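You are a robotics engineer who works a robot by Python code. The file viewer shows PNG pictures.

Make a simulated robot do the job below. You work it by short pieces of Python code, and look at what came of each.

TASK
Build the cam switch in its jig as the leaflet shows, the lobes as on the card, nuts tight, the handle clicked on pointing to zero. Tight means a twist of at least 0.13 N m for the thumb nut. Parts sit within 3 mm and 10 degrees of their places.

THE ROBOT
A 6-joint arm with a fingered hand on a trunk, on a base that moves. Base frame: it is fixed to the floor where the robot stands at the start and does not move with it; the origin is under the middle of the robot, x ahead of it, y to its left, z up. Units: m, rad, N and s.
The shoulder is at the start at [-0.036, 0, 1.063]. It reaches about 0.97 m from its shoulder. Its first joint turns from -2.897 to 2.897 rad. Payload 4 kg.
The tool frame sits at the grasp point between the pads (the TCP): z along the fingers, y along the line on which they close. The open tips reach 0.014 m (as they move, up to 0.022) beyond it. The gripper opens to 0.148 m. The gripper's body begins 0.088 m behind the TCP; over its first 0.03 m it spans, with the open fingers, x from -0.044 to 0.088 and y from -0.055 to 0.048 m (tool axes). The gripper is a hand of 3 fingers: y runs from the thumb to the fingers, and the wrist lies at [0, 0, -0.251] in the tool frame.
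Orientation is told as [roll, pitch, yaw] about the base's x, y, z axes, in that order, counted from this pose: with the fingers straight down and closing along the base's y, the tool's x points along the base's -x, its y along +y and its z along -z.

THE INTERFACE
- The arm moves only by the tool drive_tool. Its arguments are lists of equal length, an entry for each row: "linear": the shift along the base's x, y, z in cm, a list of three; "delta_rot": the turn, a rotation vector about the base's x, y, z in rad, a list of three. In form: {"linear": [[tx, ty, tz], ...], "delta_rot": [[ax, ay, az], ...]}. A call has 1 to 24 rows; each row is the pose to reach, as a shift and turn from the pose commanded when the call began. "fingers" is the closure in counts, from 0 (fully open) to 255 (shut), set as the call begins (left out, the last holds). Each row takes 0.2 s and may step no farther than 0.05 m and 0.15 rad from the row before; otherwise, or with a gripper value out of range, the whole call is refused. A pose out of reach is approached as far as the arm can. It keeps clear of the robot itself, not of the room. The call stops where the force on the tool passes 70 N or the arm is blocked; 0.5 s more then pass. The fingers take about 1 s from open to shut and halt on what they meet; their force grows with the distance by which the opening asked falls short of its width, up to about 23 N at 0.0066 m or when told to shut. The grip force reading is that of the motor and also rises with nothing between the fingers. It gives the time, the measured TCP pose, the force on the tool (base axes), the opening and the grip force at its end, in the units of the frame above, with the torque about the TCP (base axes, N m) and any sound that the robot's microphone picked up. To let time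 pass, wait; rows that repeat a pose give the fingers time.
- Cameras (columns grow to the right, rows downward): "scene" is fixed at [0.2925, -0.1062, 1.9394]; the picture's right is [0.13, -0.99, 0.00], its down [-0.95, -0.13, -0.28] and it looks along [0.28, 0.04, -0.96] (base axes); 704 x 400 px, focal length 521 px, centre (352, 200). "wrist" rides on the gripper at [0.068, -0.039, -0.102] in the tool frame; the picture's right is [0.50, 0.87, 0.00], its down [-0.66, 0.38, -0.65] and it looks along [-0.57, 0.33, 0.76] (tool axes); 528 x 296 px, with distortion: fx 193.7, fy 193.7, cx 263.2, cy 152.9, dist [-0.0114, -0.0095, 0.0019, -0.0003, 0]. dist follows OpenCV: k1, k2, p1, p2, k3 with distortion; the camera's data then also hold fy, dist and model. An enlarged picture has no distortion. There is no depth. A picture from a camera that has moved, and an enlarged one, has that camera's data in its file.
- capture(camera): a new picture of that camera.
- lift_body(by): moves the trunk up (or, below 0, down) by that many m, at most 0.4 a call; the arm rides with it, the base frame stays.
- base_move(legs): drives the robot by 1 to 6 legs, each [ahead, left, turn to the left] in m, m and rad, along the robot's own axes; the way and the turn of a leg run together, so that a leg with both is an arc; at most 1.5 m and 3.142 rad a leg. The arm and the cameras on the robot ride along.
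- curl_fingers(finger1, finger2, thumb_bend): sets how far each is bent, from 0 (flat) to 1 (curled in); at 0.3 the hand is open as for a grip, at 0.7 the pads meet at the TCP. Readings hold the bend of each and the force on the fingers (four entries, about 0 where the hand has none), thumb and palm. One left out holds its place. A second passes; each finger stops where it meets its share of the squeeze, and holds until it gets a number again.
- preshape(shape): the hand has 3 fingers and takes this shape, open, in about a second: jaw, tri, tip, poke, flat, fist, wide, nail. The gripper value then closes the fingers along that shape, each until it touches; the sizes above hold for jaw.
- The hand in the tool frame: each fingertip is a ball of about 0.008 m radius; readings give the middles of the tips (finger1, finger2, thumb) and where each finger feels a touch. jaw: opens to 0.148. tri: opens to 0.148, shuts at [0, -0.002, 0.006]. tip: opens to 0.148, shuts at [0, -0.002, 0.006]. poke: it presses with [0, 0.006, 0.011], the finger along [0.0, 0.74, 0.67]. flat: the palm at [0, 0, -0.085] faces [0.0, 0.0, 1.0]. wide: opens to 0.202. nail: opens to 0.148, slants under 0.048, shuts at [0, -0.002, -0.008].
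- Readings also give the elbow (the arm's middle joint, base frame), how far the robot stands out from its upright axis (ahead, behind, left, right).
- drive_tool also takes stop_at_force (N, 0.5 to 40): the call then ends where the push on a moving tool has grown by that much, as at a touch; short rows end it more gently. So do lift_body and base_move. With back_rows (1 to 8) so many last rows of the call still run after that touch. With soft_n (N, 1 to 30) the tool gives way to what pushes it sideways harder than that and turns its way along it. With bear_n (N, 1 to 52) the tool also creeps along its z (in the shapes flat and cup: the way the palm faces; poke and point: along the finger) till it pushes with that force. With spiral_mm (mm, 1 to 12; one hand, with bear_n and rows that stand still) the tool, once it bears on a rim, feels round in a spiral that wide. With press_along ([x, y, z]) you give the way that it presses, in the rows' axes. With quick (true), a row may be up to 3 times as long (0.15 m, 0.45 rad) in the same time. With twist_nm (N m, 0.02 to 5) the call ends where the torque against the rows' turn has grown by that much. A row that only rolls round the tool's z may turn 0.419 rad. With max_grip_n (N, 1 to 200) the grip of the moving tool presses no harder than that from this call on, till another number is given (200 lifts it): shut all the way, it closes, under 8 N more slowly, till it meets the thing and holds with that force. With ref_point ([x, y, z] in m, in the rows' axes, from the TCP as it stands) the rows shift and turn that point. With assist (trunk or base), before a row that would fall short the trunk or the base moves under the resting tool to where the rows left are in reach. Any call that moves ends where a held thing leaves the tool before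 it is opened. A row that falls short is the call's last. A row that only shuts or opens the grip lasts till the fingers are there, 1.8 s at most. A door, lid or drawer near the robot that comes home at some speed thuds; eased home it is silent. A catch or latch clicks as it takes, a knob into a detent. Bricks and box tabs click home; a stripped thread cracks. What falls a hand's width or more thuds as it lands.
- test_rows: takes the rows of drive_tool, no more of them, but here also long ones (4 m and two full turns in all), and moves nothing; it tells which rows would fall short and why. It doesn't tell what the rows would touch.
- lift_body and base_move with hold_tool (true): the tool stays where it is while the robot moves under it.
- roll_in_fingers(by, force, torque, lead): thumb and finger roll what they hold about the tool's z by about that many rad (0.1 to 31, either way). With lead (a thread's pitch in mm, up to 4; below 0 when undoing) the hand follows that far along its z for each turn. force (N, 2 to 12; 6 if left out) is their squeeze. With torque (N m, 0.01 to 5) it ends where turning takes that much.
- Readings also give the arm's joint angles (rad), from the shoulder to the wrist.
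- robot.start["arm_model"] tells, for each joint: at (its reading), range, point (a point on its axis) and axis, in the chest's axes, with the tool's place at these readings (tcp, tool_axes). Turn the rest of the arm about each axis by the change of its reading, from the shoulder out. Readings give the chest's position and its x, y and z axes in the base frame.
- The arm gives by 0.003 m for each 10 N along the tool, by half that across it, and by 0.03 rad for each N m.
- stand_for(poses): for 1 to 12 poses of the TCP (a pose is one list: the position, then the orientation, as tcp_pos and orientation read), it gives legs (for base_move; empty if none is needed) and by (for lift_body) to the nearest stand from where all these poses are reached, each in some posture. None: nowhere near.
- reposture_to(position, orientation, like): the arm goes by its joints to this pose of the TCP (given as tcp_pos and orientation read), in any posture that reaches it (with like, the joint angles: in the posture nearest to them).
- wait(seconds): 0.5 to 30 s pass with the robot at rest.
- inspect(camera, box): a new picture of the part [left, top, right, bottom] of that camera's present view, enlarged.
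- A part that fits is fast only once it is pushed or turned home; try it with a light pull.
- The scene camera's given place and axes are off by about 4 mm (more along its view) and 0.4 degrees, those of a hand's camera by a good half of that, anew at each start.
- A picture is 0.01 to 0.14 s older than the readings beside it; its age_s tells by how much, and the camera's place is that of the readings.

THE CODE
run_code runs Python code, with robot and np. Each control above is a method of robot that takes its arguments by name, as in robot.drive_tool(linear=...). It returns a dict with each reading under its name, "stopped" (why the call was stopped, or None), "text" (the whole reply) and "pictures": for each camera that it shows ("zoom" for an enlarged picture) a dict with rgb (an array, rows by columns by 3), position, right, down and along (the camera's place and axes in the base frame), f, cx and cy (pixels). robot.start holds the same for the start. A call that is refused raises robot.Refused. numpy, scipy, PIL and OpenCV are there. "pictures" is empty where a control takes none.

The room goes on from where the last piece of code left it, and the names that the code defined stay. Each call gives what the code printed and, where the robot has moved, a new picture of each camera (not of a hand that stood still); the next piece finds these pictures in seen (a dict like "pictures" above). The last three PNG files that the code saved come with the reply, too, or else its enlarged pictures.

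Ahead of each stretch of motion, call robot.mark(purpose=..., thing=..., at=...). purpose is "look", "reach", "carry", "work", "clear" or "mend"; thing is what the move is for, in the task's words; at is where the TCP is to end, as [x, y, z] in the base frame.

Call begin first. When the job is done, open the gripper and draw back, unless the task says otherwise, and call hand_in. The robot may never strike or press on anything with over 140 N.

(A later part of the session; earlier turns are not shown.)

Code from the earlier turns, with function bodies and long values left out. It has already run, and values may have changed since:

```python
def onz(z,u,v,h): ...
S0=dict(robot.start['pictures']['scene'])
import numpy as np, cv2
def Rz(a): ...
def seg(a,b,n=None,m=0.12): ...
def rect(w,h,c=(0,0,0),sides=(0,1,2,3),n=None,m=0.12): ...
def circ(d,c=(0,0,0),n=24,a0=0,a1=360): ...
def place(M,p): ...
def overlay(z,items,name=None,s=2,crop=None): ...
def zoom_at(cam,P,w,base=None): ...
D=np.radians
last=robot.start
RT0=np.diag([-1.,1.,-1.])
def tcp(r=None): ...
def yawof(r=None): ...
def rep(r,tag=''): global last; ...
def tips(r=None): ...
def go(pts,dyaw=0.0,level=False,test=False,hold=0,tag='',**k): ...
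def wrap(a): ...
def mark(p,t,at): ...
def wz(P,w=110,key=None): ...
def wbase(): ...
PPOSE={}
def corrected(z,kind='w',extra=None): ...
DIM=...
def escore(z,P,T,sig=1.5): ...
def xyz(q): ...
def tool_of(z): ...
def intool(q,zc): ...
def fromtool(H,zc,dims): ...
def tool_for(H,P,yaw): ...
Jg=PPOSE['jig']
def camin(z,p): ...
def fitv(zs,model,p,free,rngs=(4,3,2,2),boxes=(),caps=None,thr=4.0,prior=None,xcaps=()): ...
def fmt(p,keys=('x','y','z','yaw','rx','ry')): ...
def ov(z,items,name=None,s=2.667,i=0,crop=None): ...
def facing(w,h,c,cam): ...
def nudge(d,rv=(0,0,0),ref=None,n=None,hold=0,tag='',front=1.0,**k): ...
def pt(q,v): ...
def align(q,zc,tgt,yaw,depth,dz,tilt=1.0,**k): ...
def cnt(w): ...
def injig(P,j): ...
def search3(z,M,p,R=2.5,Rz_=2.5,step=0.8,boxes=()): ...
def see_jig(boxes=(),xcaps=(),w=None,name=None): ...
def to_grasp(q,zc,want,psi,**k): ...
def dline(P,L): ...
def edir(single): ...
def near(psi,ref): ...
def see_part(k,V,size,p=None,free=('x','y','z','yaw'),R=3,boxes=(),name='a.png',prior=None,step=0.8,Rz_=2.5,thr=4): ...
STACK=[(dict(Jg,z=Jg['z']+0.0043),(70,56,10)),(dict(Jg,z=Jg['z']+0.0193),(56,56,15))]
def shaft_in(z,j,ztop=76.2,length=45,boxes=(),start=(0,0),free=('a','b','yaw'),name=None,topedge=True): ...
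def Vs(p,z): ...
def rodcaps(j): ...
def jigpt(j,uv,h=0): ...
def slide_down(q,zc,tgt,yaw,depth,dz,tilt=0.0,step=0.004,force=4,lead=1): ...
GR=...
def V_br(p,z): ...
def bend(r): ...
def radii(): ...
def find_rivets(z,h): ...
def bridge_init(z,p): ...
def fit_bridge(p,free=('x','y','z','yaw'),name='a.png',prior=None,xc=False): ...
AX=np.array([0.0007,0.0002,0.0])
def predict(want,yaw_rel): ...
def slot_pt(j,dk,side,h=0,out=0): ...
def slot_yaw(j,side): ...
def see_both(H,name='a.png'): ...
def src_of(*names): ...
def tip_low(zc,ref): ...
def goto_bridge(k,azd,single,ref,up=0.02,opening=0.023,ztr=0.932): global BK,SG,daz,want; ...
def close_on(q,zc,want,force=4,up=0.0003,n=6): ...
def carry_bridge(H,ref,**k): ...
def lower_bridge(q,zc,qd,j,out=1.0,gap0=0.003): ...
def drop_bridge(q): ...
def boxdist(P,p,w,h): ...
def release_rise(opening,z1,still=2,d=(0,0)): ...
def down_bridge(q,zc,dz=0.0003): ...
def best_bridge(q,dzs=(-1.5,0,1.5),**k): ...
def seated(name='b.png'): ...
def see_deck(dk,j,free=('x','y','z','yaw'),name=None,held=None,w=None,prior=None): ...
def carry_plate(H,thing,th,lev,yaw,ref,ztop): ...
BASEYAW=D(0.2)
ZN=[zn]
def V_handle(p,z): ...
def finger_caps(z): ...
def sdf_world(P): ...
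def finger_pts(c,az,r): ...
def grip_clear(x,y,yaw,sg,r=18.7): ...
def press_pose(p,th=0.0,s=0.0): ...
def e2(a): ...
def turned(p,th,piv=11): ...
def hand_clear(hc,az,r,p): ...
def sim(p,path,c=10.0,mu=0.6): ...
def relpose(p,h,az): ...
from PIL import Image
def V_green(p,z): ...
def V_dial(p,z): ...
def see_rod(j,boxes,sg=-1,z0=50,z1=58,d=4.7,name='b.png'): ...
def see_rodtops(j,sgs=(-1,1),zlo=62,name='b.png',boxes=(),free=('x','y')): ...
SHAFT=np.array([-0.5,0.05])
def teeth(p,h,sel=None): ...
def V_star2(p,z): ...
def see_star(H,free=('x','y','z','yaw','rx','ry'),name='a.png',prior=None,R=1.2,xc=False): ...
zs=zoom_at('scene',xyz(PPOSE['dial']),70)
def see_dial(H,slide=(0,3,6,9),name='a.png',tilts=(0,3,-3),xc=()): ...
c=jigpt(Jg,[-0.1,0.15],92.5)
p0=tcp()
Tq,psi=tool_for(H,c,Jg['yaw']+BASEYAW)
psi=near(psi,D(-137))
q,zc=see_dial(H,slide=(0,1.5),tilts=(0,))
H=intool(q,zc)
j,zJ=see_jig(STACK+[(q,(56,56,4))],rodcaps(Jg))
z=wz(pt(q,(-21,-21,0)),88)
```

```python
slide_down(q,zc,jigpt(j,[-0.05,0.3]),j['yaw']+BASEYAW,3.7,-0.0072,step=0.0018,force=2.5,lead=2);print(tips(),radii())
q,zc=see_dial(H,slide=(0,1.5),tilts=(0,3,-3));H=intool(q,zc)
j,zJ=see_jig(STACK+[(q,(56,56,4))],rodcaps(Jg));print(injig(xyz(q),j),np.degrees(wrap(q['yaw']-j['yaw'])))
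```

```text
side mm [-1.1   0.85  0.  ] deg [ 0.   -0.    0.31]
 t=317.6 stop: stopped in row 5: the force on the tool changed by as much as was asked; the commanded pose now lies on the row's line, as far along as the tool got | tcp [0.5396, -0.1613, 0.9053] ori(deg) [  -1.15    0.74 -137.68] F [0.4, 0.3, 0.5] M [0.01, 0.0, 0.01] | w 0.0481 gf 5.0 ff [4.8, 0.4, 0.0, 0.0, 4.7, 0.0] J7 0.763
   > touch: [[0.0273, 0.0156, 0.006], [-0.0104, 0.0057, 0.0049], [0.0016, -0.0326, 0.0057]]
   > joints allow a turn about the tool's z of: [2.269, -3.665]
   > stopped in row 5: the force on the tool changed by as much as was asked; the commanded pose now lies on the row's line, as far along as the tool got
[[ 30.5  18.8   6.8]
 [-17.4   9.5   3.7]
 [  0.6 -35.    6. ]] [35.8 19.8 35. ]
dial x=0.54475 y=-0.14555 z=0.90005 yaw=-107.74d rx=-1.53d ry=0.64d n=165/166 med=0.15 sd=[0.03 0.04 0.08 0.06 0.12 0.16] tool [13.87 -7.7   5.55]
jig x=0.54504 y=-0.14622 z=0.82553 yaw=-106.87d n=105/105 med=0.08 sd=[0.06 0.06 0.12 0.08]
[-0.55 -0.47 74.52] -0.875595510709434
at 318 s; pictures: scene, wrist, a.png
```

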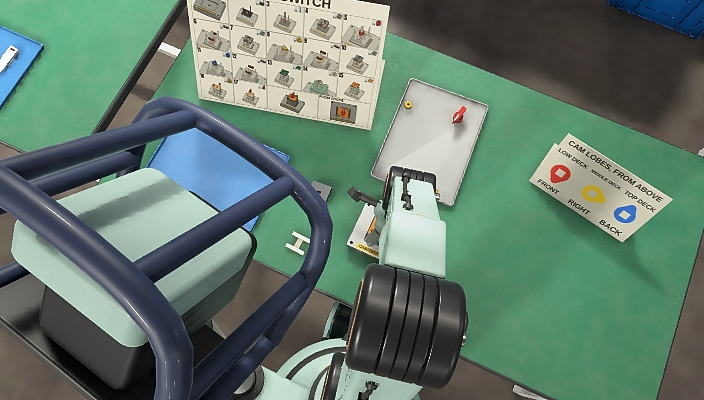

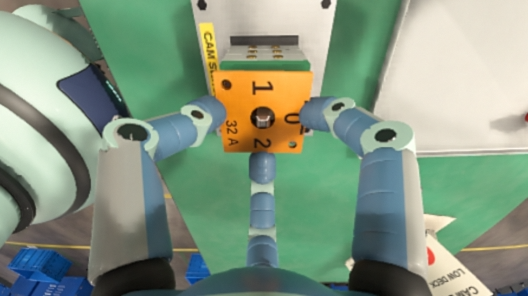

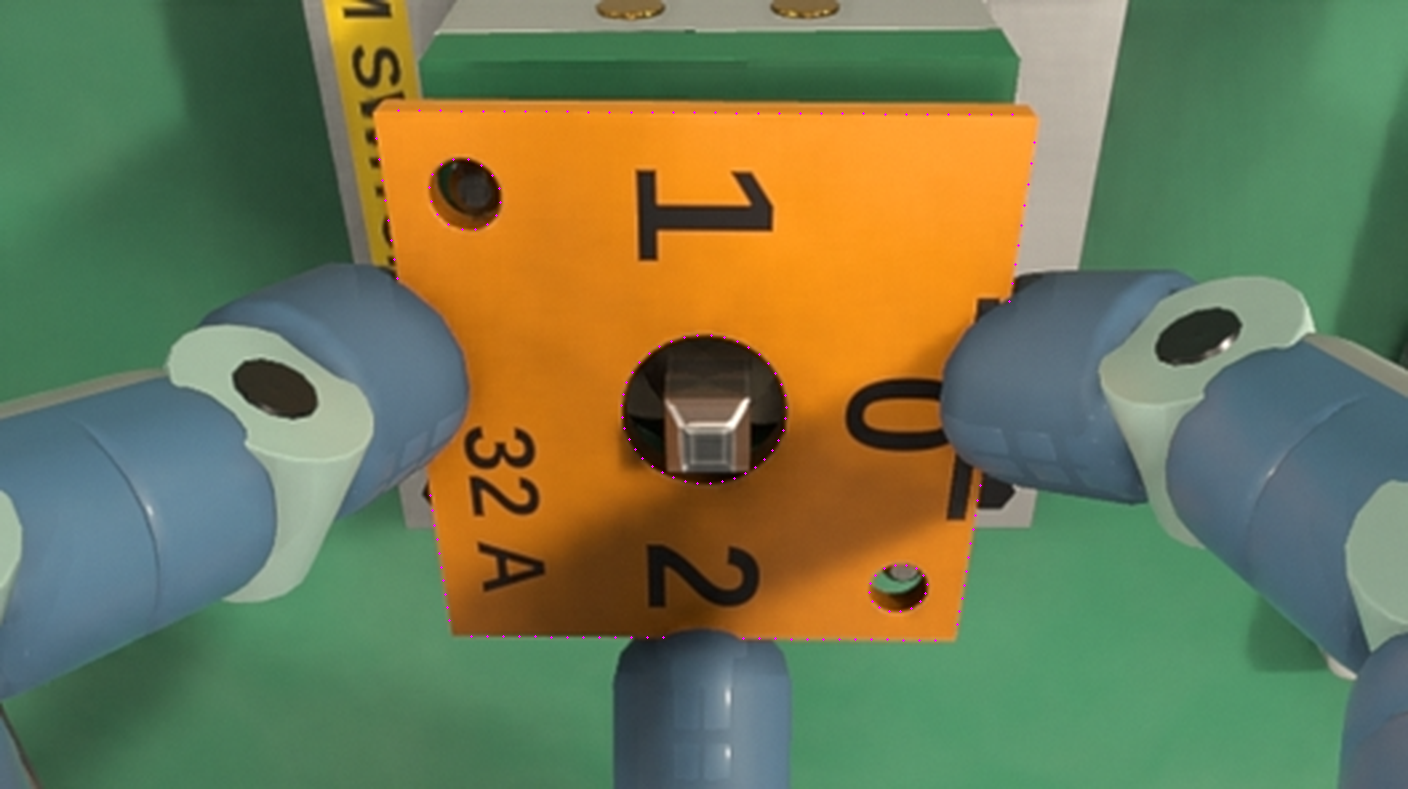

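```python
slide_down(q,zc,jigpt(j,[-0.15,0.15]),j['yaw']+D(0.0),3.7,-0.0046,step=0.0012,force=3,lead=2);print(tips(),radii())
q,zc=see_dial(H,slide=(0,1.5),tilts=(0,3,-3));H=intool(q,zc)
j,zJ=see_jig(STACK+[(q,(56,56,4))],rodcaps(Jg));print(injig(xyz(q),j),np.degrees(wrap(q['yaw']-j['yaw'])))
```

```text
side mm [ 0.74 -0.54  0.  ] deg [ 0.   -0.    0.88]
 t=319.1 stop: None | tcp [0.5407, -0.1611, 0.9014] ori(deg) [  -1.03    0.69 -136.77] F [-1.0, 0.5, 0.4] M [0.0, 0.0, 0.01] | w 0.0488 gf 4.9 ff [4.7, 0.9, 0.0, 0.0, 4.5, 0.0] J7 0.744
   > touch: [[0.0286, 0.0158, 0.0054], [-0.0108, 0.006, 0.0038], [0.001, -0.033, 0.0062]]
   > joints allow a turn about the tool's z of: [2.269, -3.665]
[[ 29.1  18.8   5.9]
 [-17.3   8.8   3.5]
 [  0.6 -35.    6. ]] [34.6 19.4 35. ]
dial x=0.54643 y=-0.14437 z=0.89698 yaw=-106.95d rx=-2.86d ry=1.21d n=155/161 med=0.15 sd=[0.03 0.04 0.09 0.06 0.14 0.17] tool [13.92 -7.76  5.42]
jig x=0.54558 y=-0.14432 z=0.82658 yaw=-106.86d n=101/105 med=0.12 sd=[0.07 0.07 0.11 0.09]
[-0.19  0.83 70.4 ] -0.08868419883528363
at 319 s; pictures: scene, wrist, a.png
```

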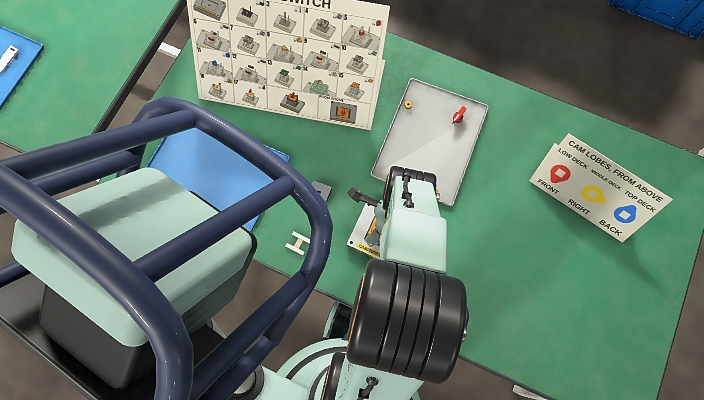

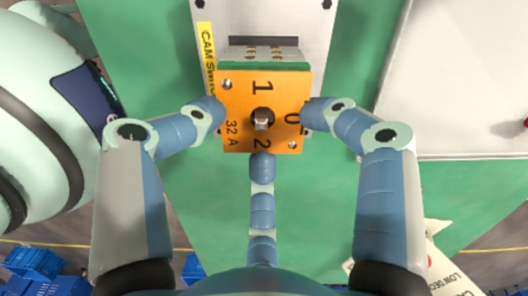

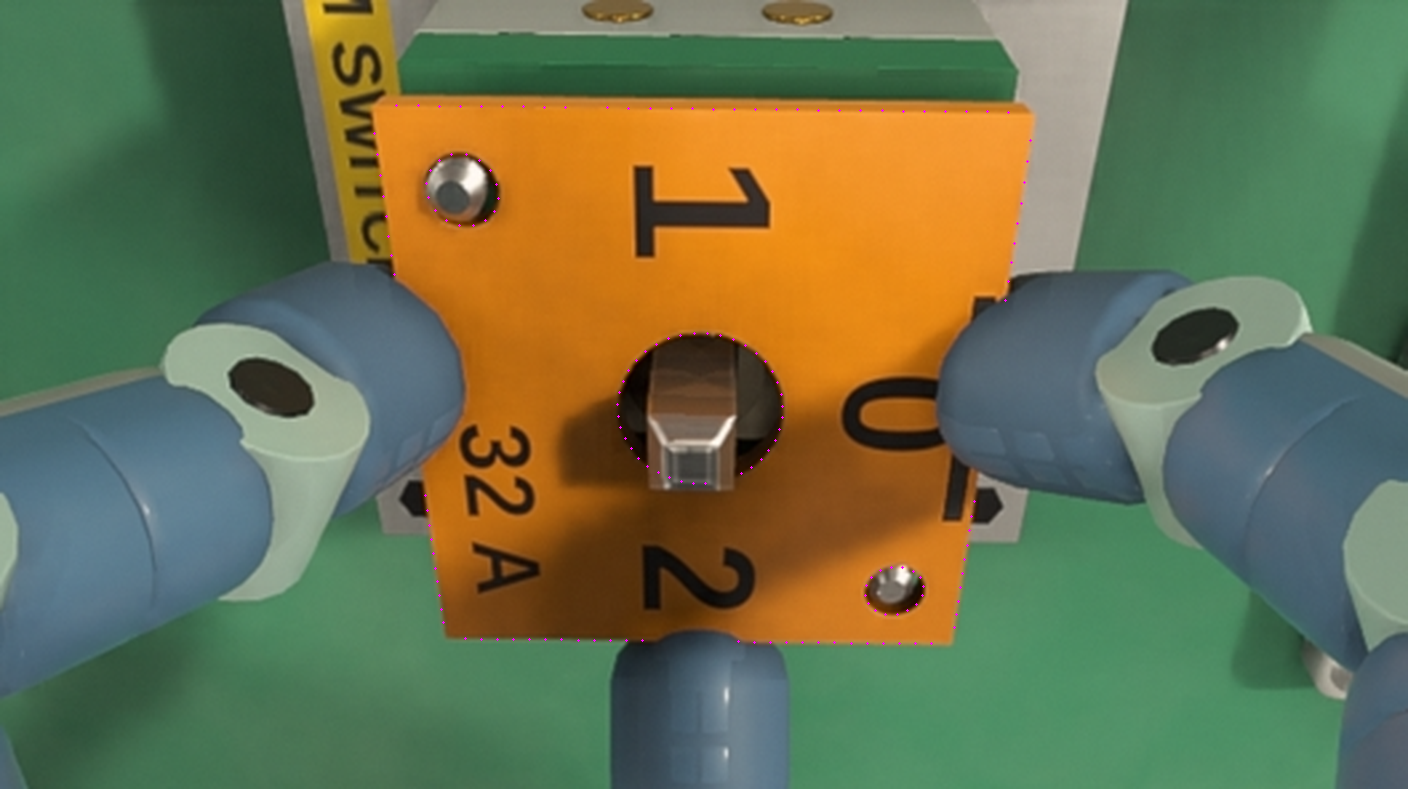

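```python
d=Rz(j['yaw'])@np.array([0,-0.0006,-0.0012])
nudge(d,n=2,stop_at_force=3)
mark('clear','dial',tcp()+[0,0,0.04])
rep(robot.drive_tool(linear=[[0,0,0],[0,0,0],[0,0,0.1]],delta_rot=[[0,0,0]]*3,fingers=cnt(0.076)),'open');print(tips(),radii())
j,zJ=see_jig(STACK,rodcaps(Jg))
c=jigpt(j,[0,0.3],63);p=dict(DIM['dial'],x=c[0],y=c[1],z=c[2],yaw=j['yaw'],rx=0,ry=0)
q,zc=see_part('dial',V_dial,80,p=p,free=('x','y','z','yaw','rx','ry'),Rz_=4)
print(injig(xyz(q),j),np.degrees(q['yaw']-j['yaw']))
```

```text
nudge mm [-0.57  0.17 -1.2 ] deg [0. 0. 0.]
 t=319.8 stop: None | tcp [0.5387, -0.1619, 0.901] ori(deg) [  -1.03    0.69 -136.77] F [1.2, -0.2, 0.6] M [0.02, -0.03, -0.03] | w 0.0495 gf 5.1 ff [0.9, 0.0, 0.1, 0.1, 0.0, 0.1] J7 0.742
   > touch: [[0.0284, 0.0154, 0.0066], -, -]
   > joints allow a turn about the tool's z of: [2.269, -3.665]
open t=321.4 stop: None | tcp [0.5386, -0.1607, 0.9012] ori(deg) [  -1.03    0.69 -136.77] F [0.3, 0.3, -0.4] M [0.02, 0.0, -0.02] | w 0.0763 gf 0.1 ff [0.0, 0.0, 0.0, 0.1, 0.1, 0.1] J7 0.742
   > joints allow a turn about the tool's z of: [2.269, -3.665]
[[ 40.6  22.7   5.9]
 [-40.4  23.8   6.4]
 [  0.2 -45.7   6.4]] [46.5 46.9 45.7]
jig x=0.54514 y=-0.14568 z=0.82691 yaw=-106.85d n=146/146 med=0.13 sd=[0.04 0.05 0.1  0.06]
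dial x=0.54477 y=-0.14469 z=0.89032 yaw=-107.39d rx=-1.72d ry=-0.29d n=144/176 med=0.28 sd=[0.04 0.04 0.1  0.1  0.16 0.28] | d [-0.65  1.07  0.4 ] tool [14.77 -8.61 11.85]
[-0.84 -0.64 63.4 ] -0.5478141811996341
at 321 s; pictures: scene, wrist, a.png
```

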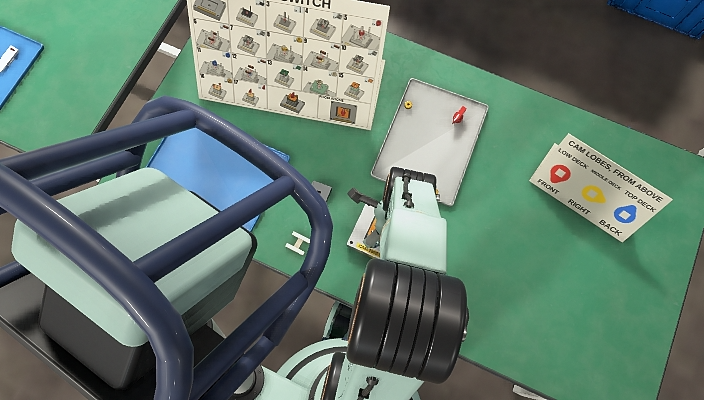

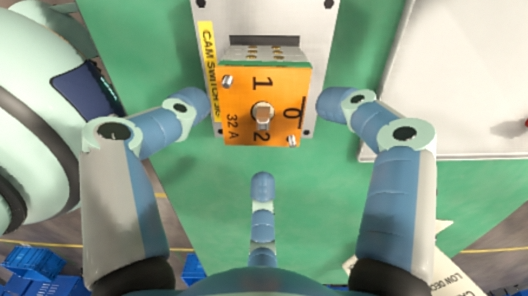

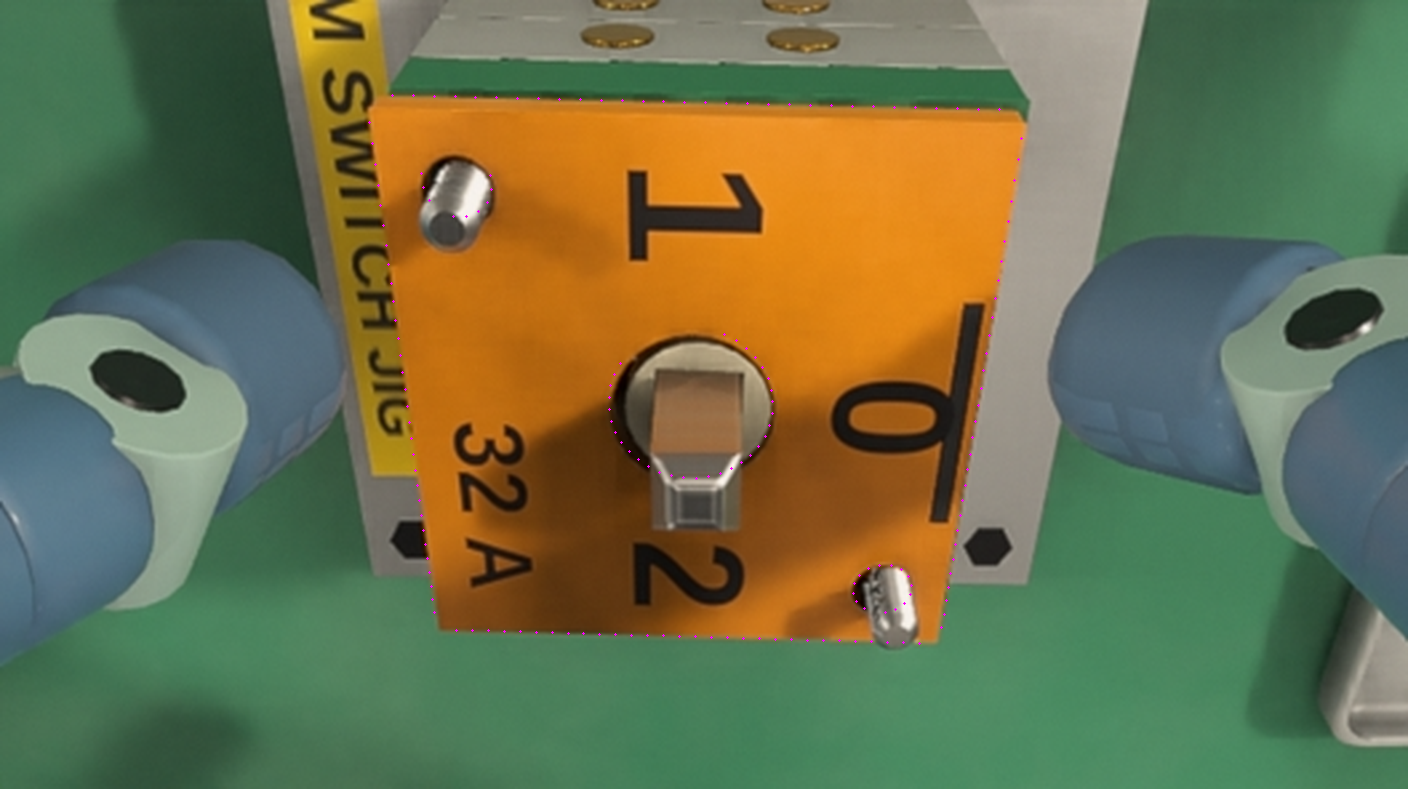

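```python
def V_dial2(p,z): return np.vstack([rect(56.1,56.1,m=0.04),rect(56.1,56.1,(0,0,-p['th']),m=0.04,sides=facing(56,56,(0,0),camin(z,p)))])
p=dict(q,th=3.7,rx=0,ry=0);p['z']-=0.0005;p=search3(zc,V_dial2(p,zc),p,R=1.2,Rz_=1.2,step=0.3)
p=fitv(zc,V_dial2,p,('x','y','z','yaw','rx','ry','th'),rngs=(4,3,2),thr=3);print(fmt(p,('rx','ry','th')),injig(xyz(p),j),np.degrees(p['yaw']-j['yaw']));ov(zc,[(V_dial2,p)],'a.png')
STACK.append((dict(PPOSE['dial'],x=Jg['x'],y=Jg['y'],z=Jg['z']+0.063,yaw=Jg['yaw']),(56,56,4)))
S=seen['scene'] if 'scene' in seen else S0
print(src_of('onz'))
for uv in [(370,128),(199,98)]: print(onz(corrected(S0,'s'),uv,0.799))
zs=zoom_at('scene',xyz(PPOSE['nut2']),130);Image.fromarray(zs['rgb']).resize((1408,800),Image.LANCZOS).save('b.png')
print(ZN.keys() if hasattr(ZN,'keys') else len(ZN))
```

```text
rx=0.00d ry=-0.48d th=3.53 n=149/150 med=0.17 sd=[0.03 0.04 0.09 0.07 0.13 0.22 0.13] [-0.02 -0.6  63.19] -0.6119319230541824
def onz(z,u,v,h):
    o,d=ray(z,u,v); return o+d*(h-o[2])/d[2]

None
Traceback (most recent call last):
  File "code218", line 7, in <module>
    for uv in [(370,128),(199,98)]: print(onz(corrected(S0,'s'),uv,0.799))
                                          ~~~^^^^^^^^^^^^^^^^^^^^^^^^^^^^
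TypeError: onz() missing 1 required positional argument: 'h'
at 321 s; pictures: a.png
```

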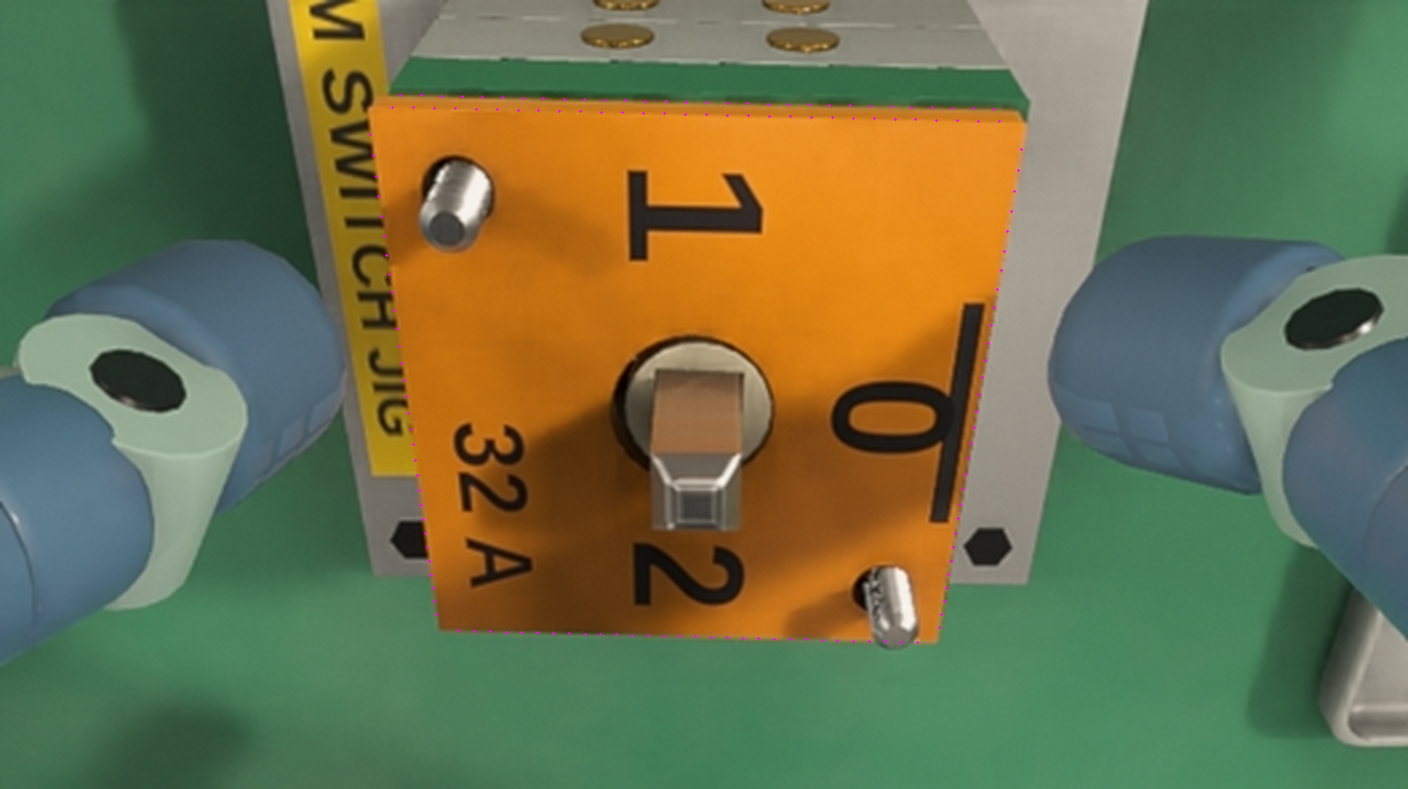

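```python
for uv in [(370,128),(199,98),(383,62)]: print(onz(corrected(S0,'s'),*uv,0.799))
RT=see_rodtops(j,zlo=64.5,name=None)
RODS={sg:injig(xyz(RT[sg]),j)[:2] for sg in RT};print(RODS)
zs=zoom_at('scene',xyz(PPOSE['nut2']),150);Image.fromarray(zs['rgb']).resize((1408,800),Image.LANCZOS).save('b.png')
zs=corrected(wz(jigpt(j,[0,0],70),88));ps=shaft_in(zs,j,ztop=79,length=14,start=SHAFT,name='a.png')
```

```text
[ 0.7988 -0.0856  0.799 ]
[0.8202 0.333  0.799 ]
[ 0.9783 -0.0951  0.799 ]
rod -1 d=5.00 dt=2.94 n=60/60 med=0.06 sd=[0.01 0.01 0.02 0.02] [-0.09 -0.01 71.4 ]
rod 1 d=4.73 dt=2.94 n=52/57 med=0.11 sd=[0.01 0.05 0.02 0.06] [ 0.35 -0.18 71.4 ]
{-1: array([-21.09, -21.01]), 1: array([21.35, 20.82])}
shaft a=-0.51 b=0.03 t=0.29 n=59/59 med=0.21 sd=[0.02 0.06 0.86]
at 321 s; pictures: b.png, a.png
```

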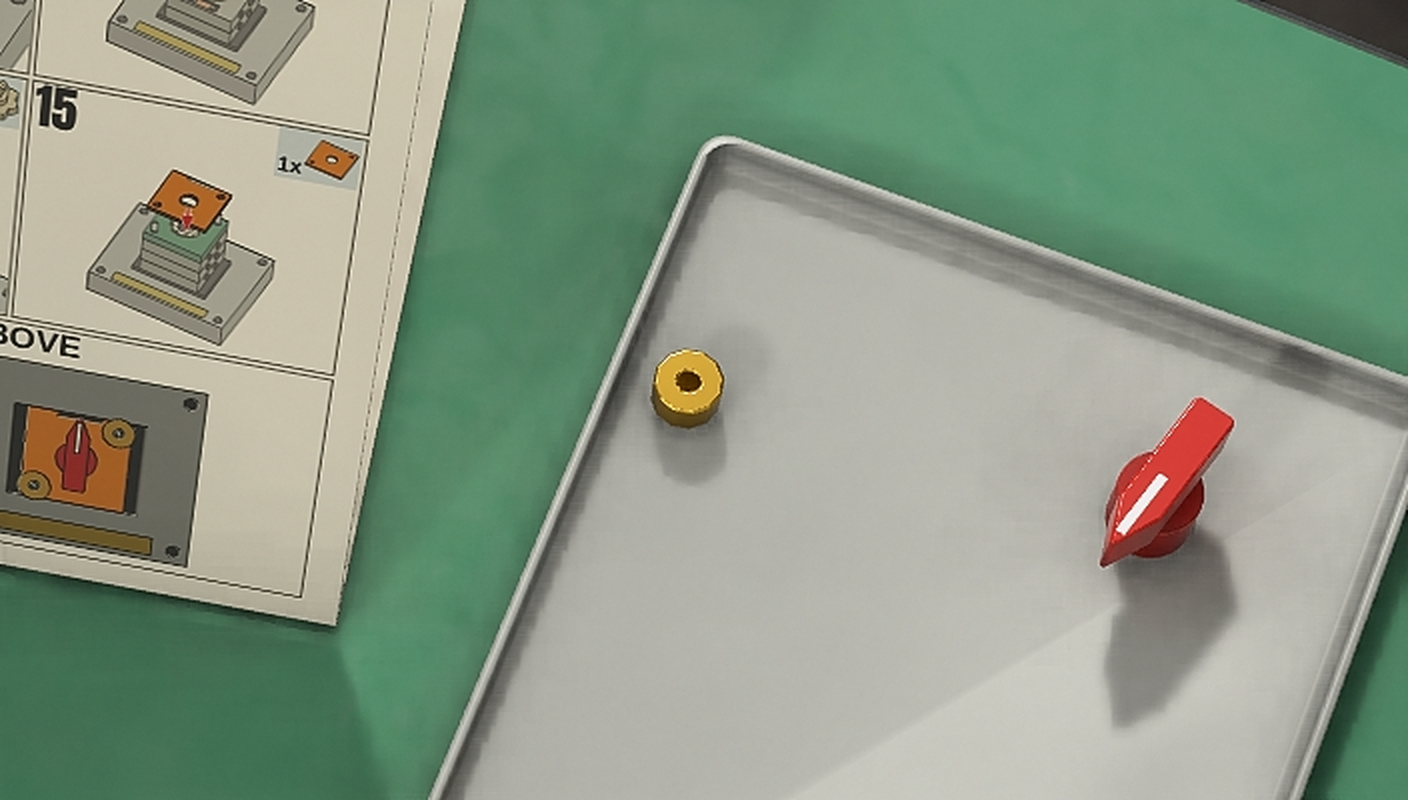

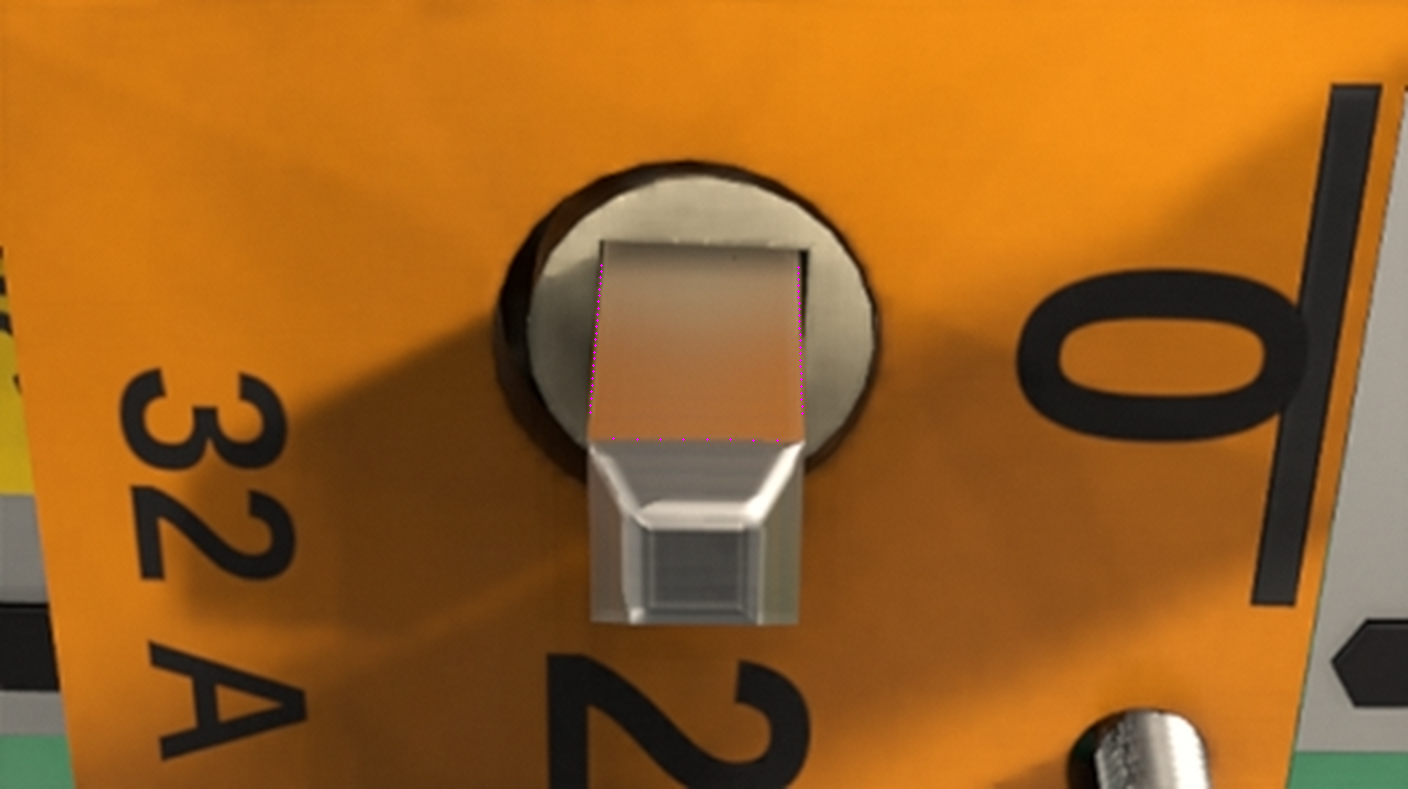

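```python
rep(robot.drive_tool(linear=[[0,0,z] for z in (0.6,1.8,3.0,3.8)],delta_rot=[[0,0,0]]*4),'rise')
want=np.array([0,0,0.0055]);psi=D(-14.1)
T=xyz(PPOSE['nut2'])-Rz(psi)@RT0@(want+AX);mark('reach','thumb nut',T);p0=tcp()
go([[0.62,-0.175,0.94],[T[0]-0.03,T[1]-0.012,0.90],T+[0,0,0.022]],dyaw=psi-yawof(),level=True,fingers=cnt(0.026),rad=0.04,yspan=(0.02,0.72),v=0.035)
def polygon(R,h,n=12,m=3,sel=None):
    o=[]
    for k in range(n):
        a,b=2*np.pi*k/n,2*np.pi*(k+1)/n
        if sel is None or sel((a+b)/2): o.append(seg((R*np.cos(a),R*np.sin(a),h),(R*np.cos(b),R*np.sin(b),h),m,0.15))
    return np.vstack(o)
z=corrected(wz(xyz(PPOSE['nut2']),88));overlay(z,[],'a.png',s=2.667);print(tips(),radii())
```

```text
rise t=322.6 stop: None | tcp [0.5391, -0.1606, 0.9379] ori(deg) [  -1.09    0.92 -136.71] F [0.6, 0.1, -0.3] M [0.0, 0.04, -0.01] | w 0.0763 gf 0.0 ff [0.0, 0.0, 0.1, 0.0, 0.0, 0.0] J7 0.745
   > joints allow a turn about the tool's z of: [2.269, -3.665]
 t=327.7 stop: None | tcp [0.8666, -0.1674, 0.8421] ori(deg) [ -0.23   0.17 -13.92] F [-0.7, 1.0, 0.8] M [0.03, 0.02, 0.03] | w 0.0267 gf 0.1 ff [0.0, 0.0, 0.1, 0.0, 0.1, 0.1] J7 -1.347
   > joints allow a turn about the tool's z of: [4.363, -1.571]
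[[ 17.5  10.2   5.9]
 [-19.    9.8   5.5]
 [ -0.4 -21.    6.6]] [20.3 21.4 21. ]
at 328 s; pictures: scene, wrist, a.png
```

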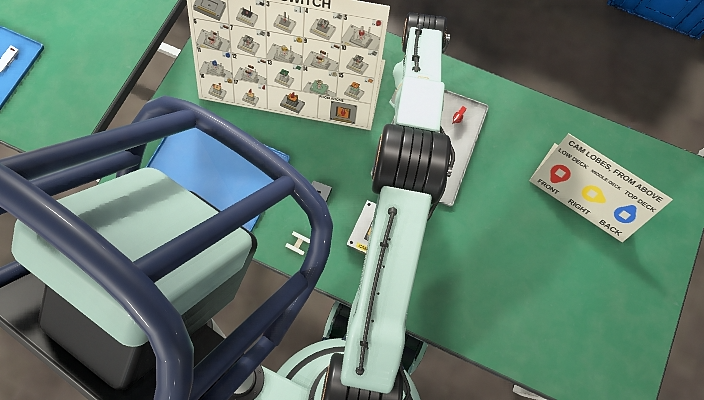

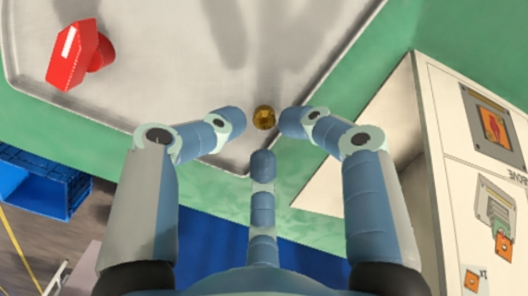

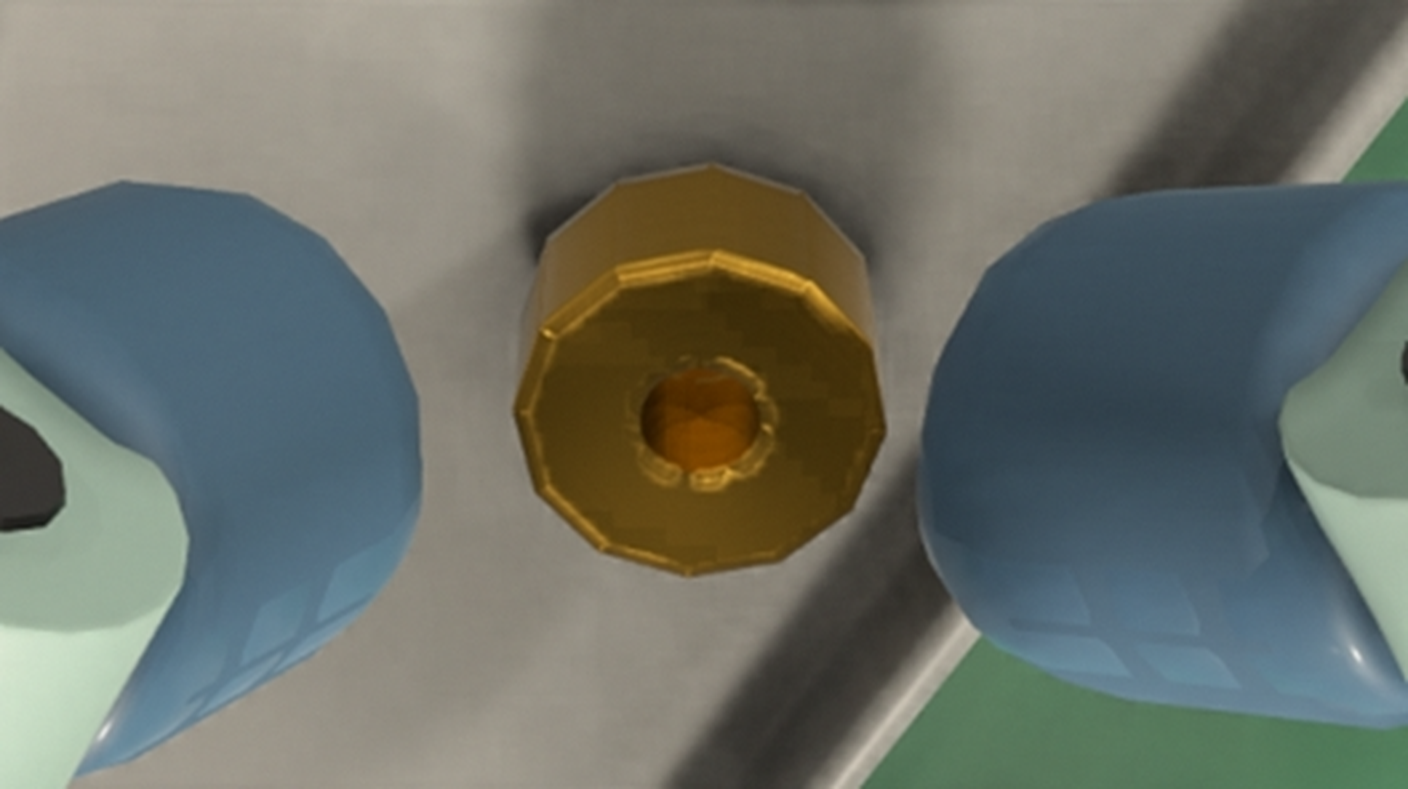

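```python
def V_nut(p,z):
    ac=p['ac']
    o=[polygon(p['R'],0),circ(p['d'],n=20)]
    if p.get('low',1): o+=[polygon(p['R'],-p['h'],sel=lambda a:abs(wrap(a+p['y0']-ac))<D(80))]
    return np.vstack(o)
def nut_fit(zc,p,free,scan=True,R=2.0,Rz_=0,prior=None,xcaps=(),thr=4):
    p=dict(p);cam=zc['position']-xyz(p);p['ac']=np.arctan2(cam[1],cam[0]);best=None
    for dy in (np.arange(-15,15,5) if scan else [0]):
        s=dict(p,yaw=p['yaw']+D(dy));s['y0']=s['yaw']
        s=search3(zc,V_nut(s,zc),s,R=R,Rz_=Rz_,step=0.4);sc=escore(zc,*place(V_nut(s,zc),s))
        if best is None or sc>best[0]: best=(sc,s)
    return fitv(zc,V_nut,best[1],free,rngs=(6,4,3,2),prior=prior,xcaps=xcaps,thr=thr)
P=onz(z,703/2.667,415/2.667,0.8135);print(P)
p=dict(x=P[0],y=P[1],z=P[2],yaw=0,rx=0,ry=0,R=9.0,h=10.0,d=5.8)
q=nut_fit(z,p,('x','y','yaw','R','h','d'));print(fmt(q,('x','y','z','yaw','R','h','d')),intool(q,z)[0]*1000);ov(z,[(V_nut,q)],'a.png');zc=z
for uv in [(800,789),(960,625),(1330,185),(1408,100),(862,789),(978,632),(1352,182)]: print(uv,dline(onz(z,uv[0]/2.667,uv[1]/2.667,0.8105),GR['left']) if False else np.round((onz(z,uv[0]/2.667,uv[1]/2.667,0.8105)-xyz(q))[:2]@np.array([np.cos(D(75.9)),np.sin(D(75.9))])*1000,1))
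```

```text
[ 0.8661 -0.1673  0.8135]
x=0.86632 y=-0.16747 z=0.81350 yaw=-17.41d R=9.29 h=8.94 d=5.87 n=64/69 med=0.28 sd=[0.03 0.02 0.63 0.02 0.1  0.07] [ 0.7299  1.2618 28.619 ]
(800, 789) 17.7
(960, 625) 19.2
(1330, 185) 20.3
(1408, 100) 20.7
(862, 789) 20.6
(978, 632) 20.3
(1352, 182) 21.1
at 328 s; pictures: a.png
```

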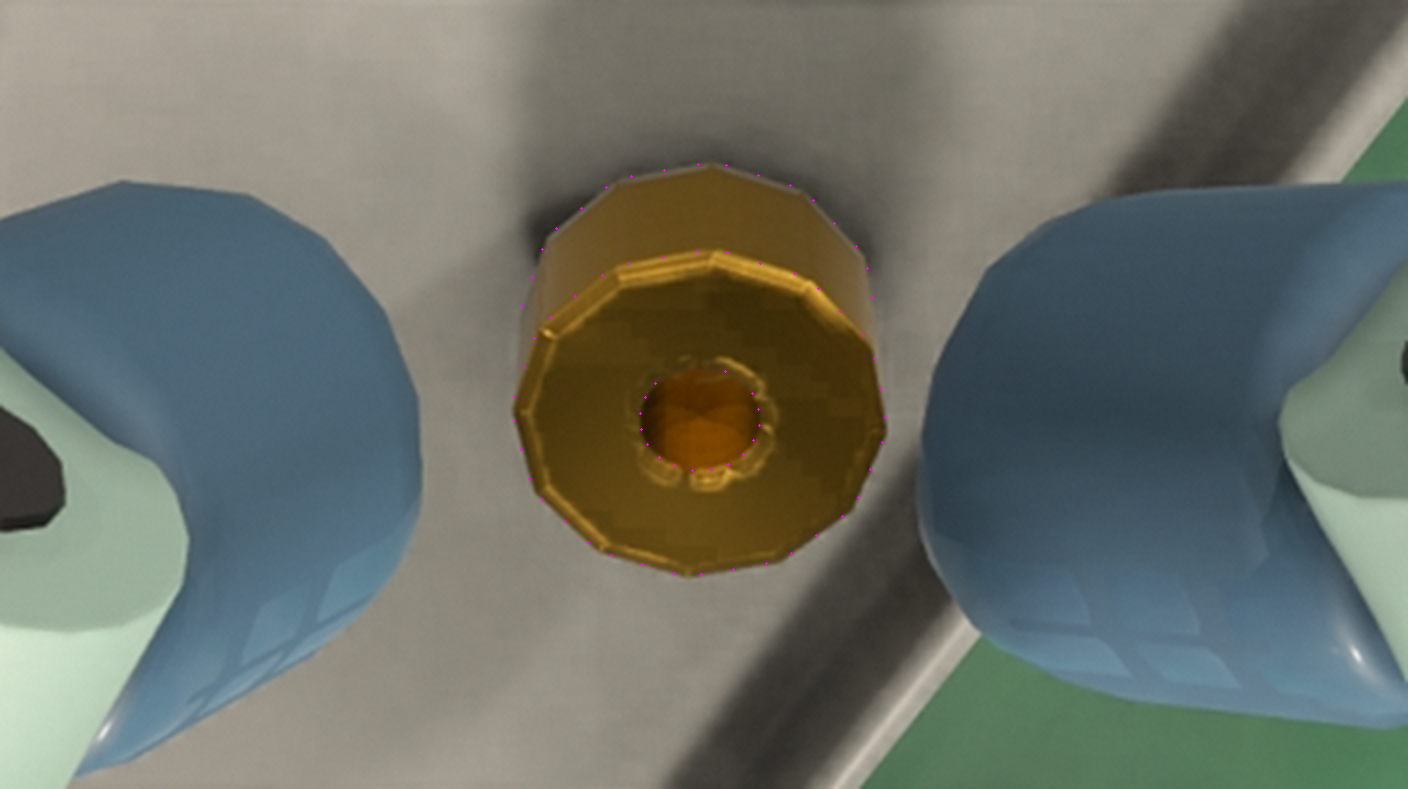

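```python
NUT=dict(R=9.29,h=8.94,d=5.85);DIM['nut2']=dict(NUT);DIM['nut1']=dict(NUT)
q0=dict(q);z0=zc
want=-edir('thumb')*0.0003+[0,0,0.0078]
to_grasp(q,zc,want,yawof(),n=5,front=0.4,fingers=cnt(0.024),stop_at_force=2.5);print(tips(),radii())
def see_nut(p,free=('x','y','z','yaw'),name='a.png',R=1.6,Rz_=1.2,scan=False,prior=None,xcaps=(),low=1):
    b=corrected(wbase())
    if isinstance(p,tuple): p=fromtool(p,b,NUT)
    p={k:v for k,v in p.items() if k[0]!='_'};p['low']=low
    zc=corrected(wz(pt(p,(0,0,-4)),88));q=nut_fit(zc,p,free,scan=scan,R=R,Rz_=Rz_,prior=prior,xcaps=xcaps)
    print('nut',fmt(q),'tool',np.round(intool(q,zc)[0]*1000,2));ov(zc,[(V_nut,q)],name);return q,zc
b=corrected(wbase());Rt,Ot=tool_of(b);P=Ot+Rt@(want+AX)
q,zc=see_nut(dict(q,x=P[0],y=P[1],z=P[2]),Rz_=2.4)
```

```text
nudge mm [ -0.02   0.58 -20.82] deg [ 0.33 -0.35  0.08]
 t=329.2 stop: None | tcp [0.8663, -0.1674, 0.8211] ori(deg) [  0.34  -0.29 -13.92] F [0.2, 0.0, -0.6] M [-0.01, -0.07, 0.0] | w 0.0243 gf 0.0 ff [0.1, 0.1, 0.0, 0.0, 0.0, 0.0] J7 -1.356
   > joints allow a turn about the tool's z of: [4.363, -1.571]
[[ 16.7  10.    5.6]
 [-16.4  10.4   5.8]
 [  0.1 -19.9   6.8]] [19.5 19.4 19.9]
nut x=0.86674 y=-0.16833 z=0.81155 yaw=-17.42d rx=0.00d ry=0.00d n=44/60 med=0.21 sd=[0.11 0.04 0.17 0.59] tool [-0.1   1.09  8.28]
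at 329 s; pictures: scene, wrist, a.png
```

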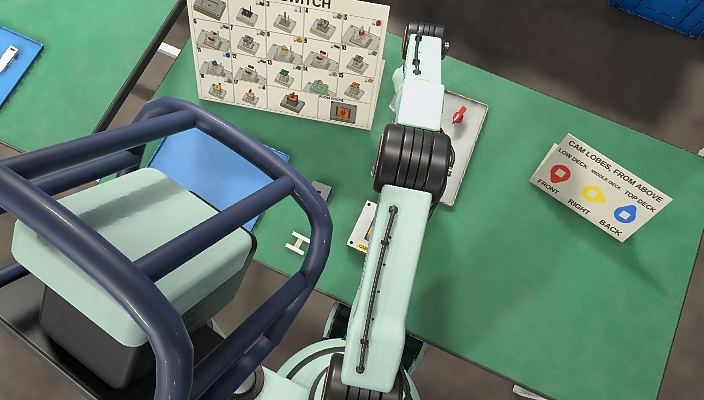

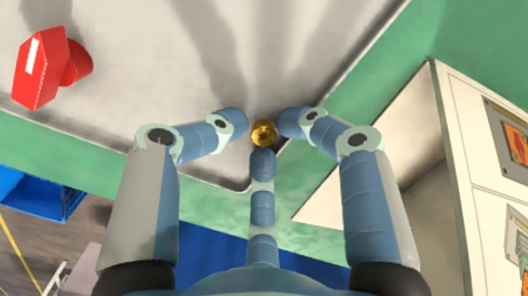

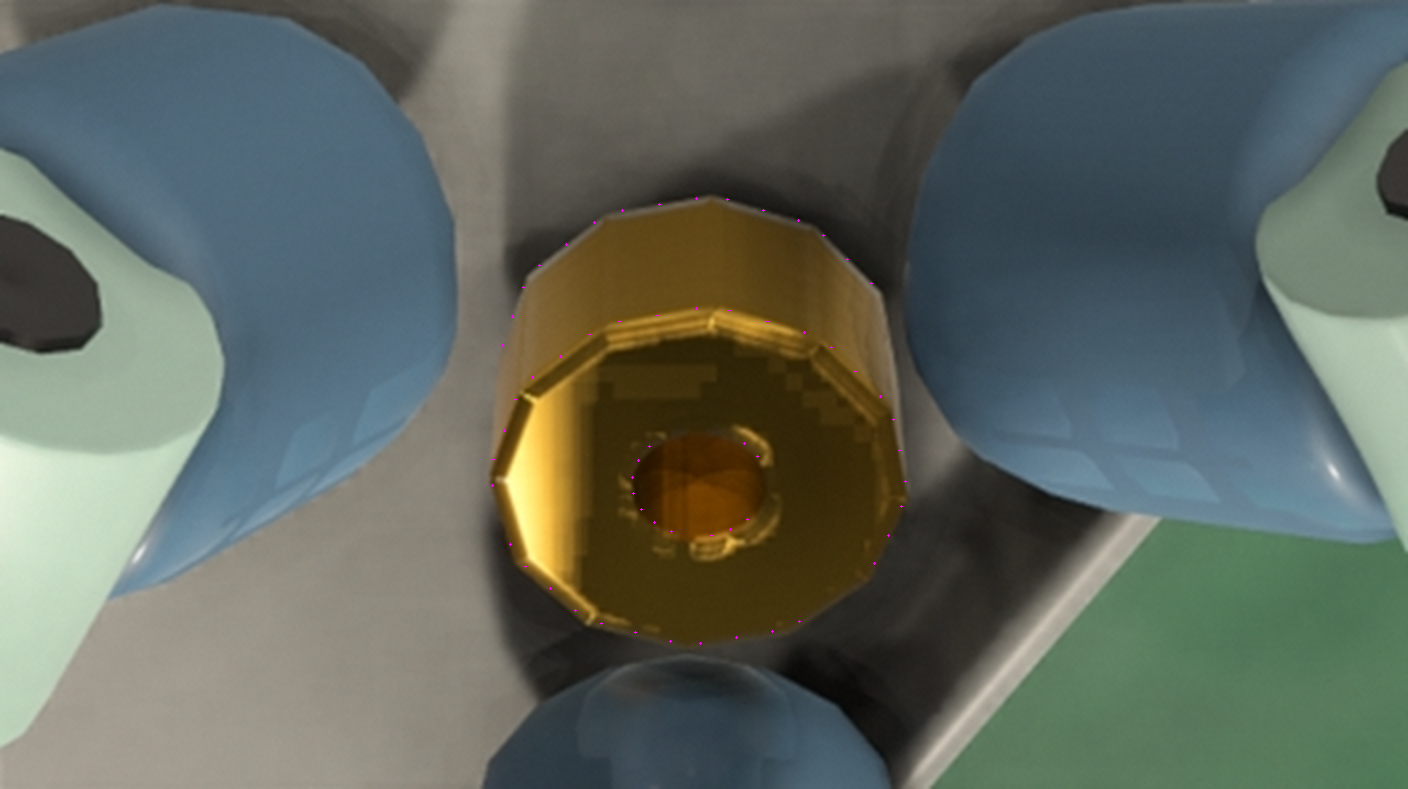

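```python
want=np.array([0,0,0.0062])
to_grasp(q,zc,want,yawof(),n=2,front=0.5,stop_at_force=2);print(tips(),radii())
b=corrected(wbase());Rt,Ot=tool_of(b);P=Ot+Rt@(want+AX)
q,zc=see_nut(dict(q,x=P[0],y=P[1],z=P[2]))
touch=max(last['finger forces'])>0.3 if 'finger forces' in last else False
print([k for k in last])
```

```text
nudge mm [ 1.    0.7  -2.07] deg [ 0.    0.   -0.05]
 t=330.4 stop: stopped in row 2: the force on the tool changed by as much as was asked; the commanded pose now lies on the row's line, as far along as the tool got | tcp [0.8677, -0.1681, 0.8191] ori(deg) [  0.34  -0.17 -13.92] F [-0.4, -0.2, -0.4] M [0.01, 0.01, -0.02] | w 0.0243 gf 0.0 ff [0.1, 0.3, 0.1, 0.1, 0.1, 0.0] J7 -1.356
   > joints allow a turn about the tool's z of: [4.363, -1.571]
   > stopped in row 2: the force on the tool changed by as much as was asked; the commanded pose now lies on the row's line, as far along as the tool got
[[ 16.7  10.    5.6]
 [-16.4  10.4   5.8]
 [  0.1 -19.9   6.8]] [19.5 19.4 19.9]
nut x=0.86775 y=-0.16677 z=0.81259 yaw=-17.60d rx=0.00d ry=0.00d n=46/62 med=0.31 sd=[0.12 0.04 0.19 0.64] tool [1.34 1.15 6.83]
['stopped', 'text', 'clock', 'tcp_pos', 'orientation', 'contact_force', 'moment', 'grip_width', 'grip_force', 'shape', 'bend', 'finger forces', 'fingertips', 'joint angles', 'elbow', "joints allow a turn about the tool's z of", 'trunk travel left (down, up)', 'robot x, y, heading', 'stands out', 'chest position', 'chest axes', 'stopped in row 2', 'pictures']
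at 330 s; pictures: scene, wrist, a.png
```

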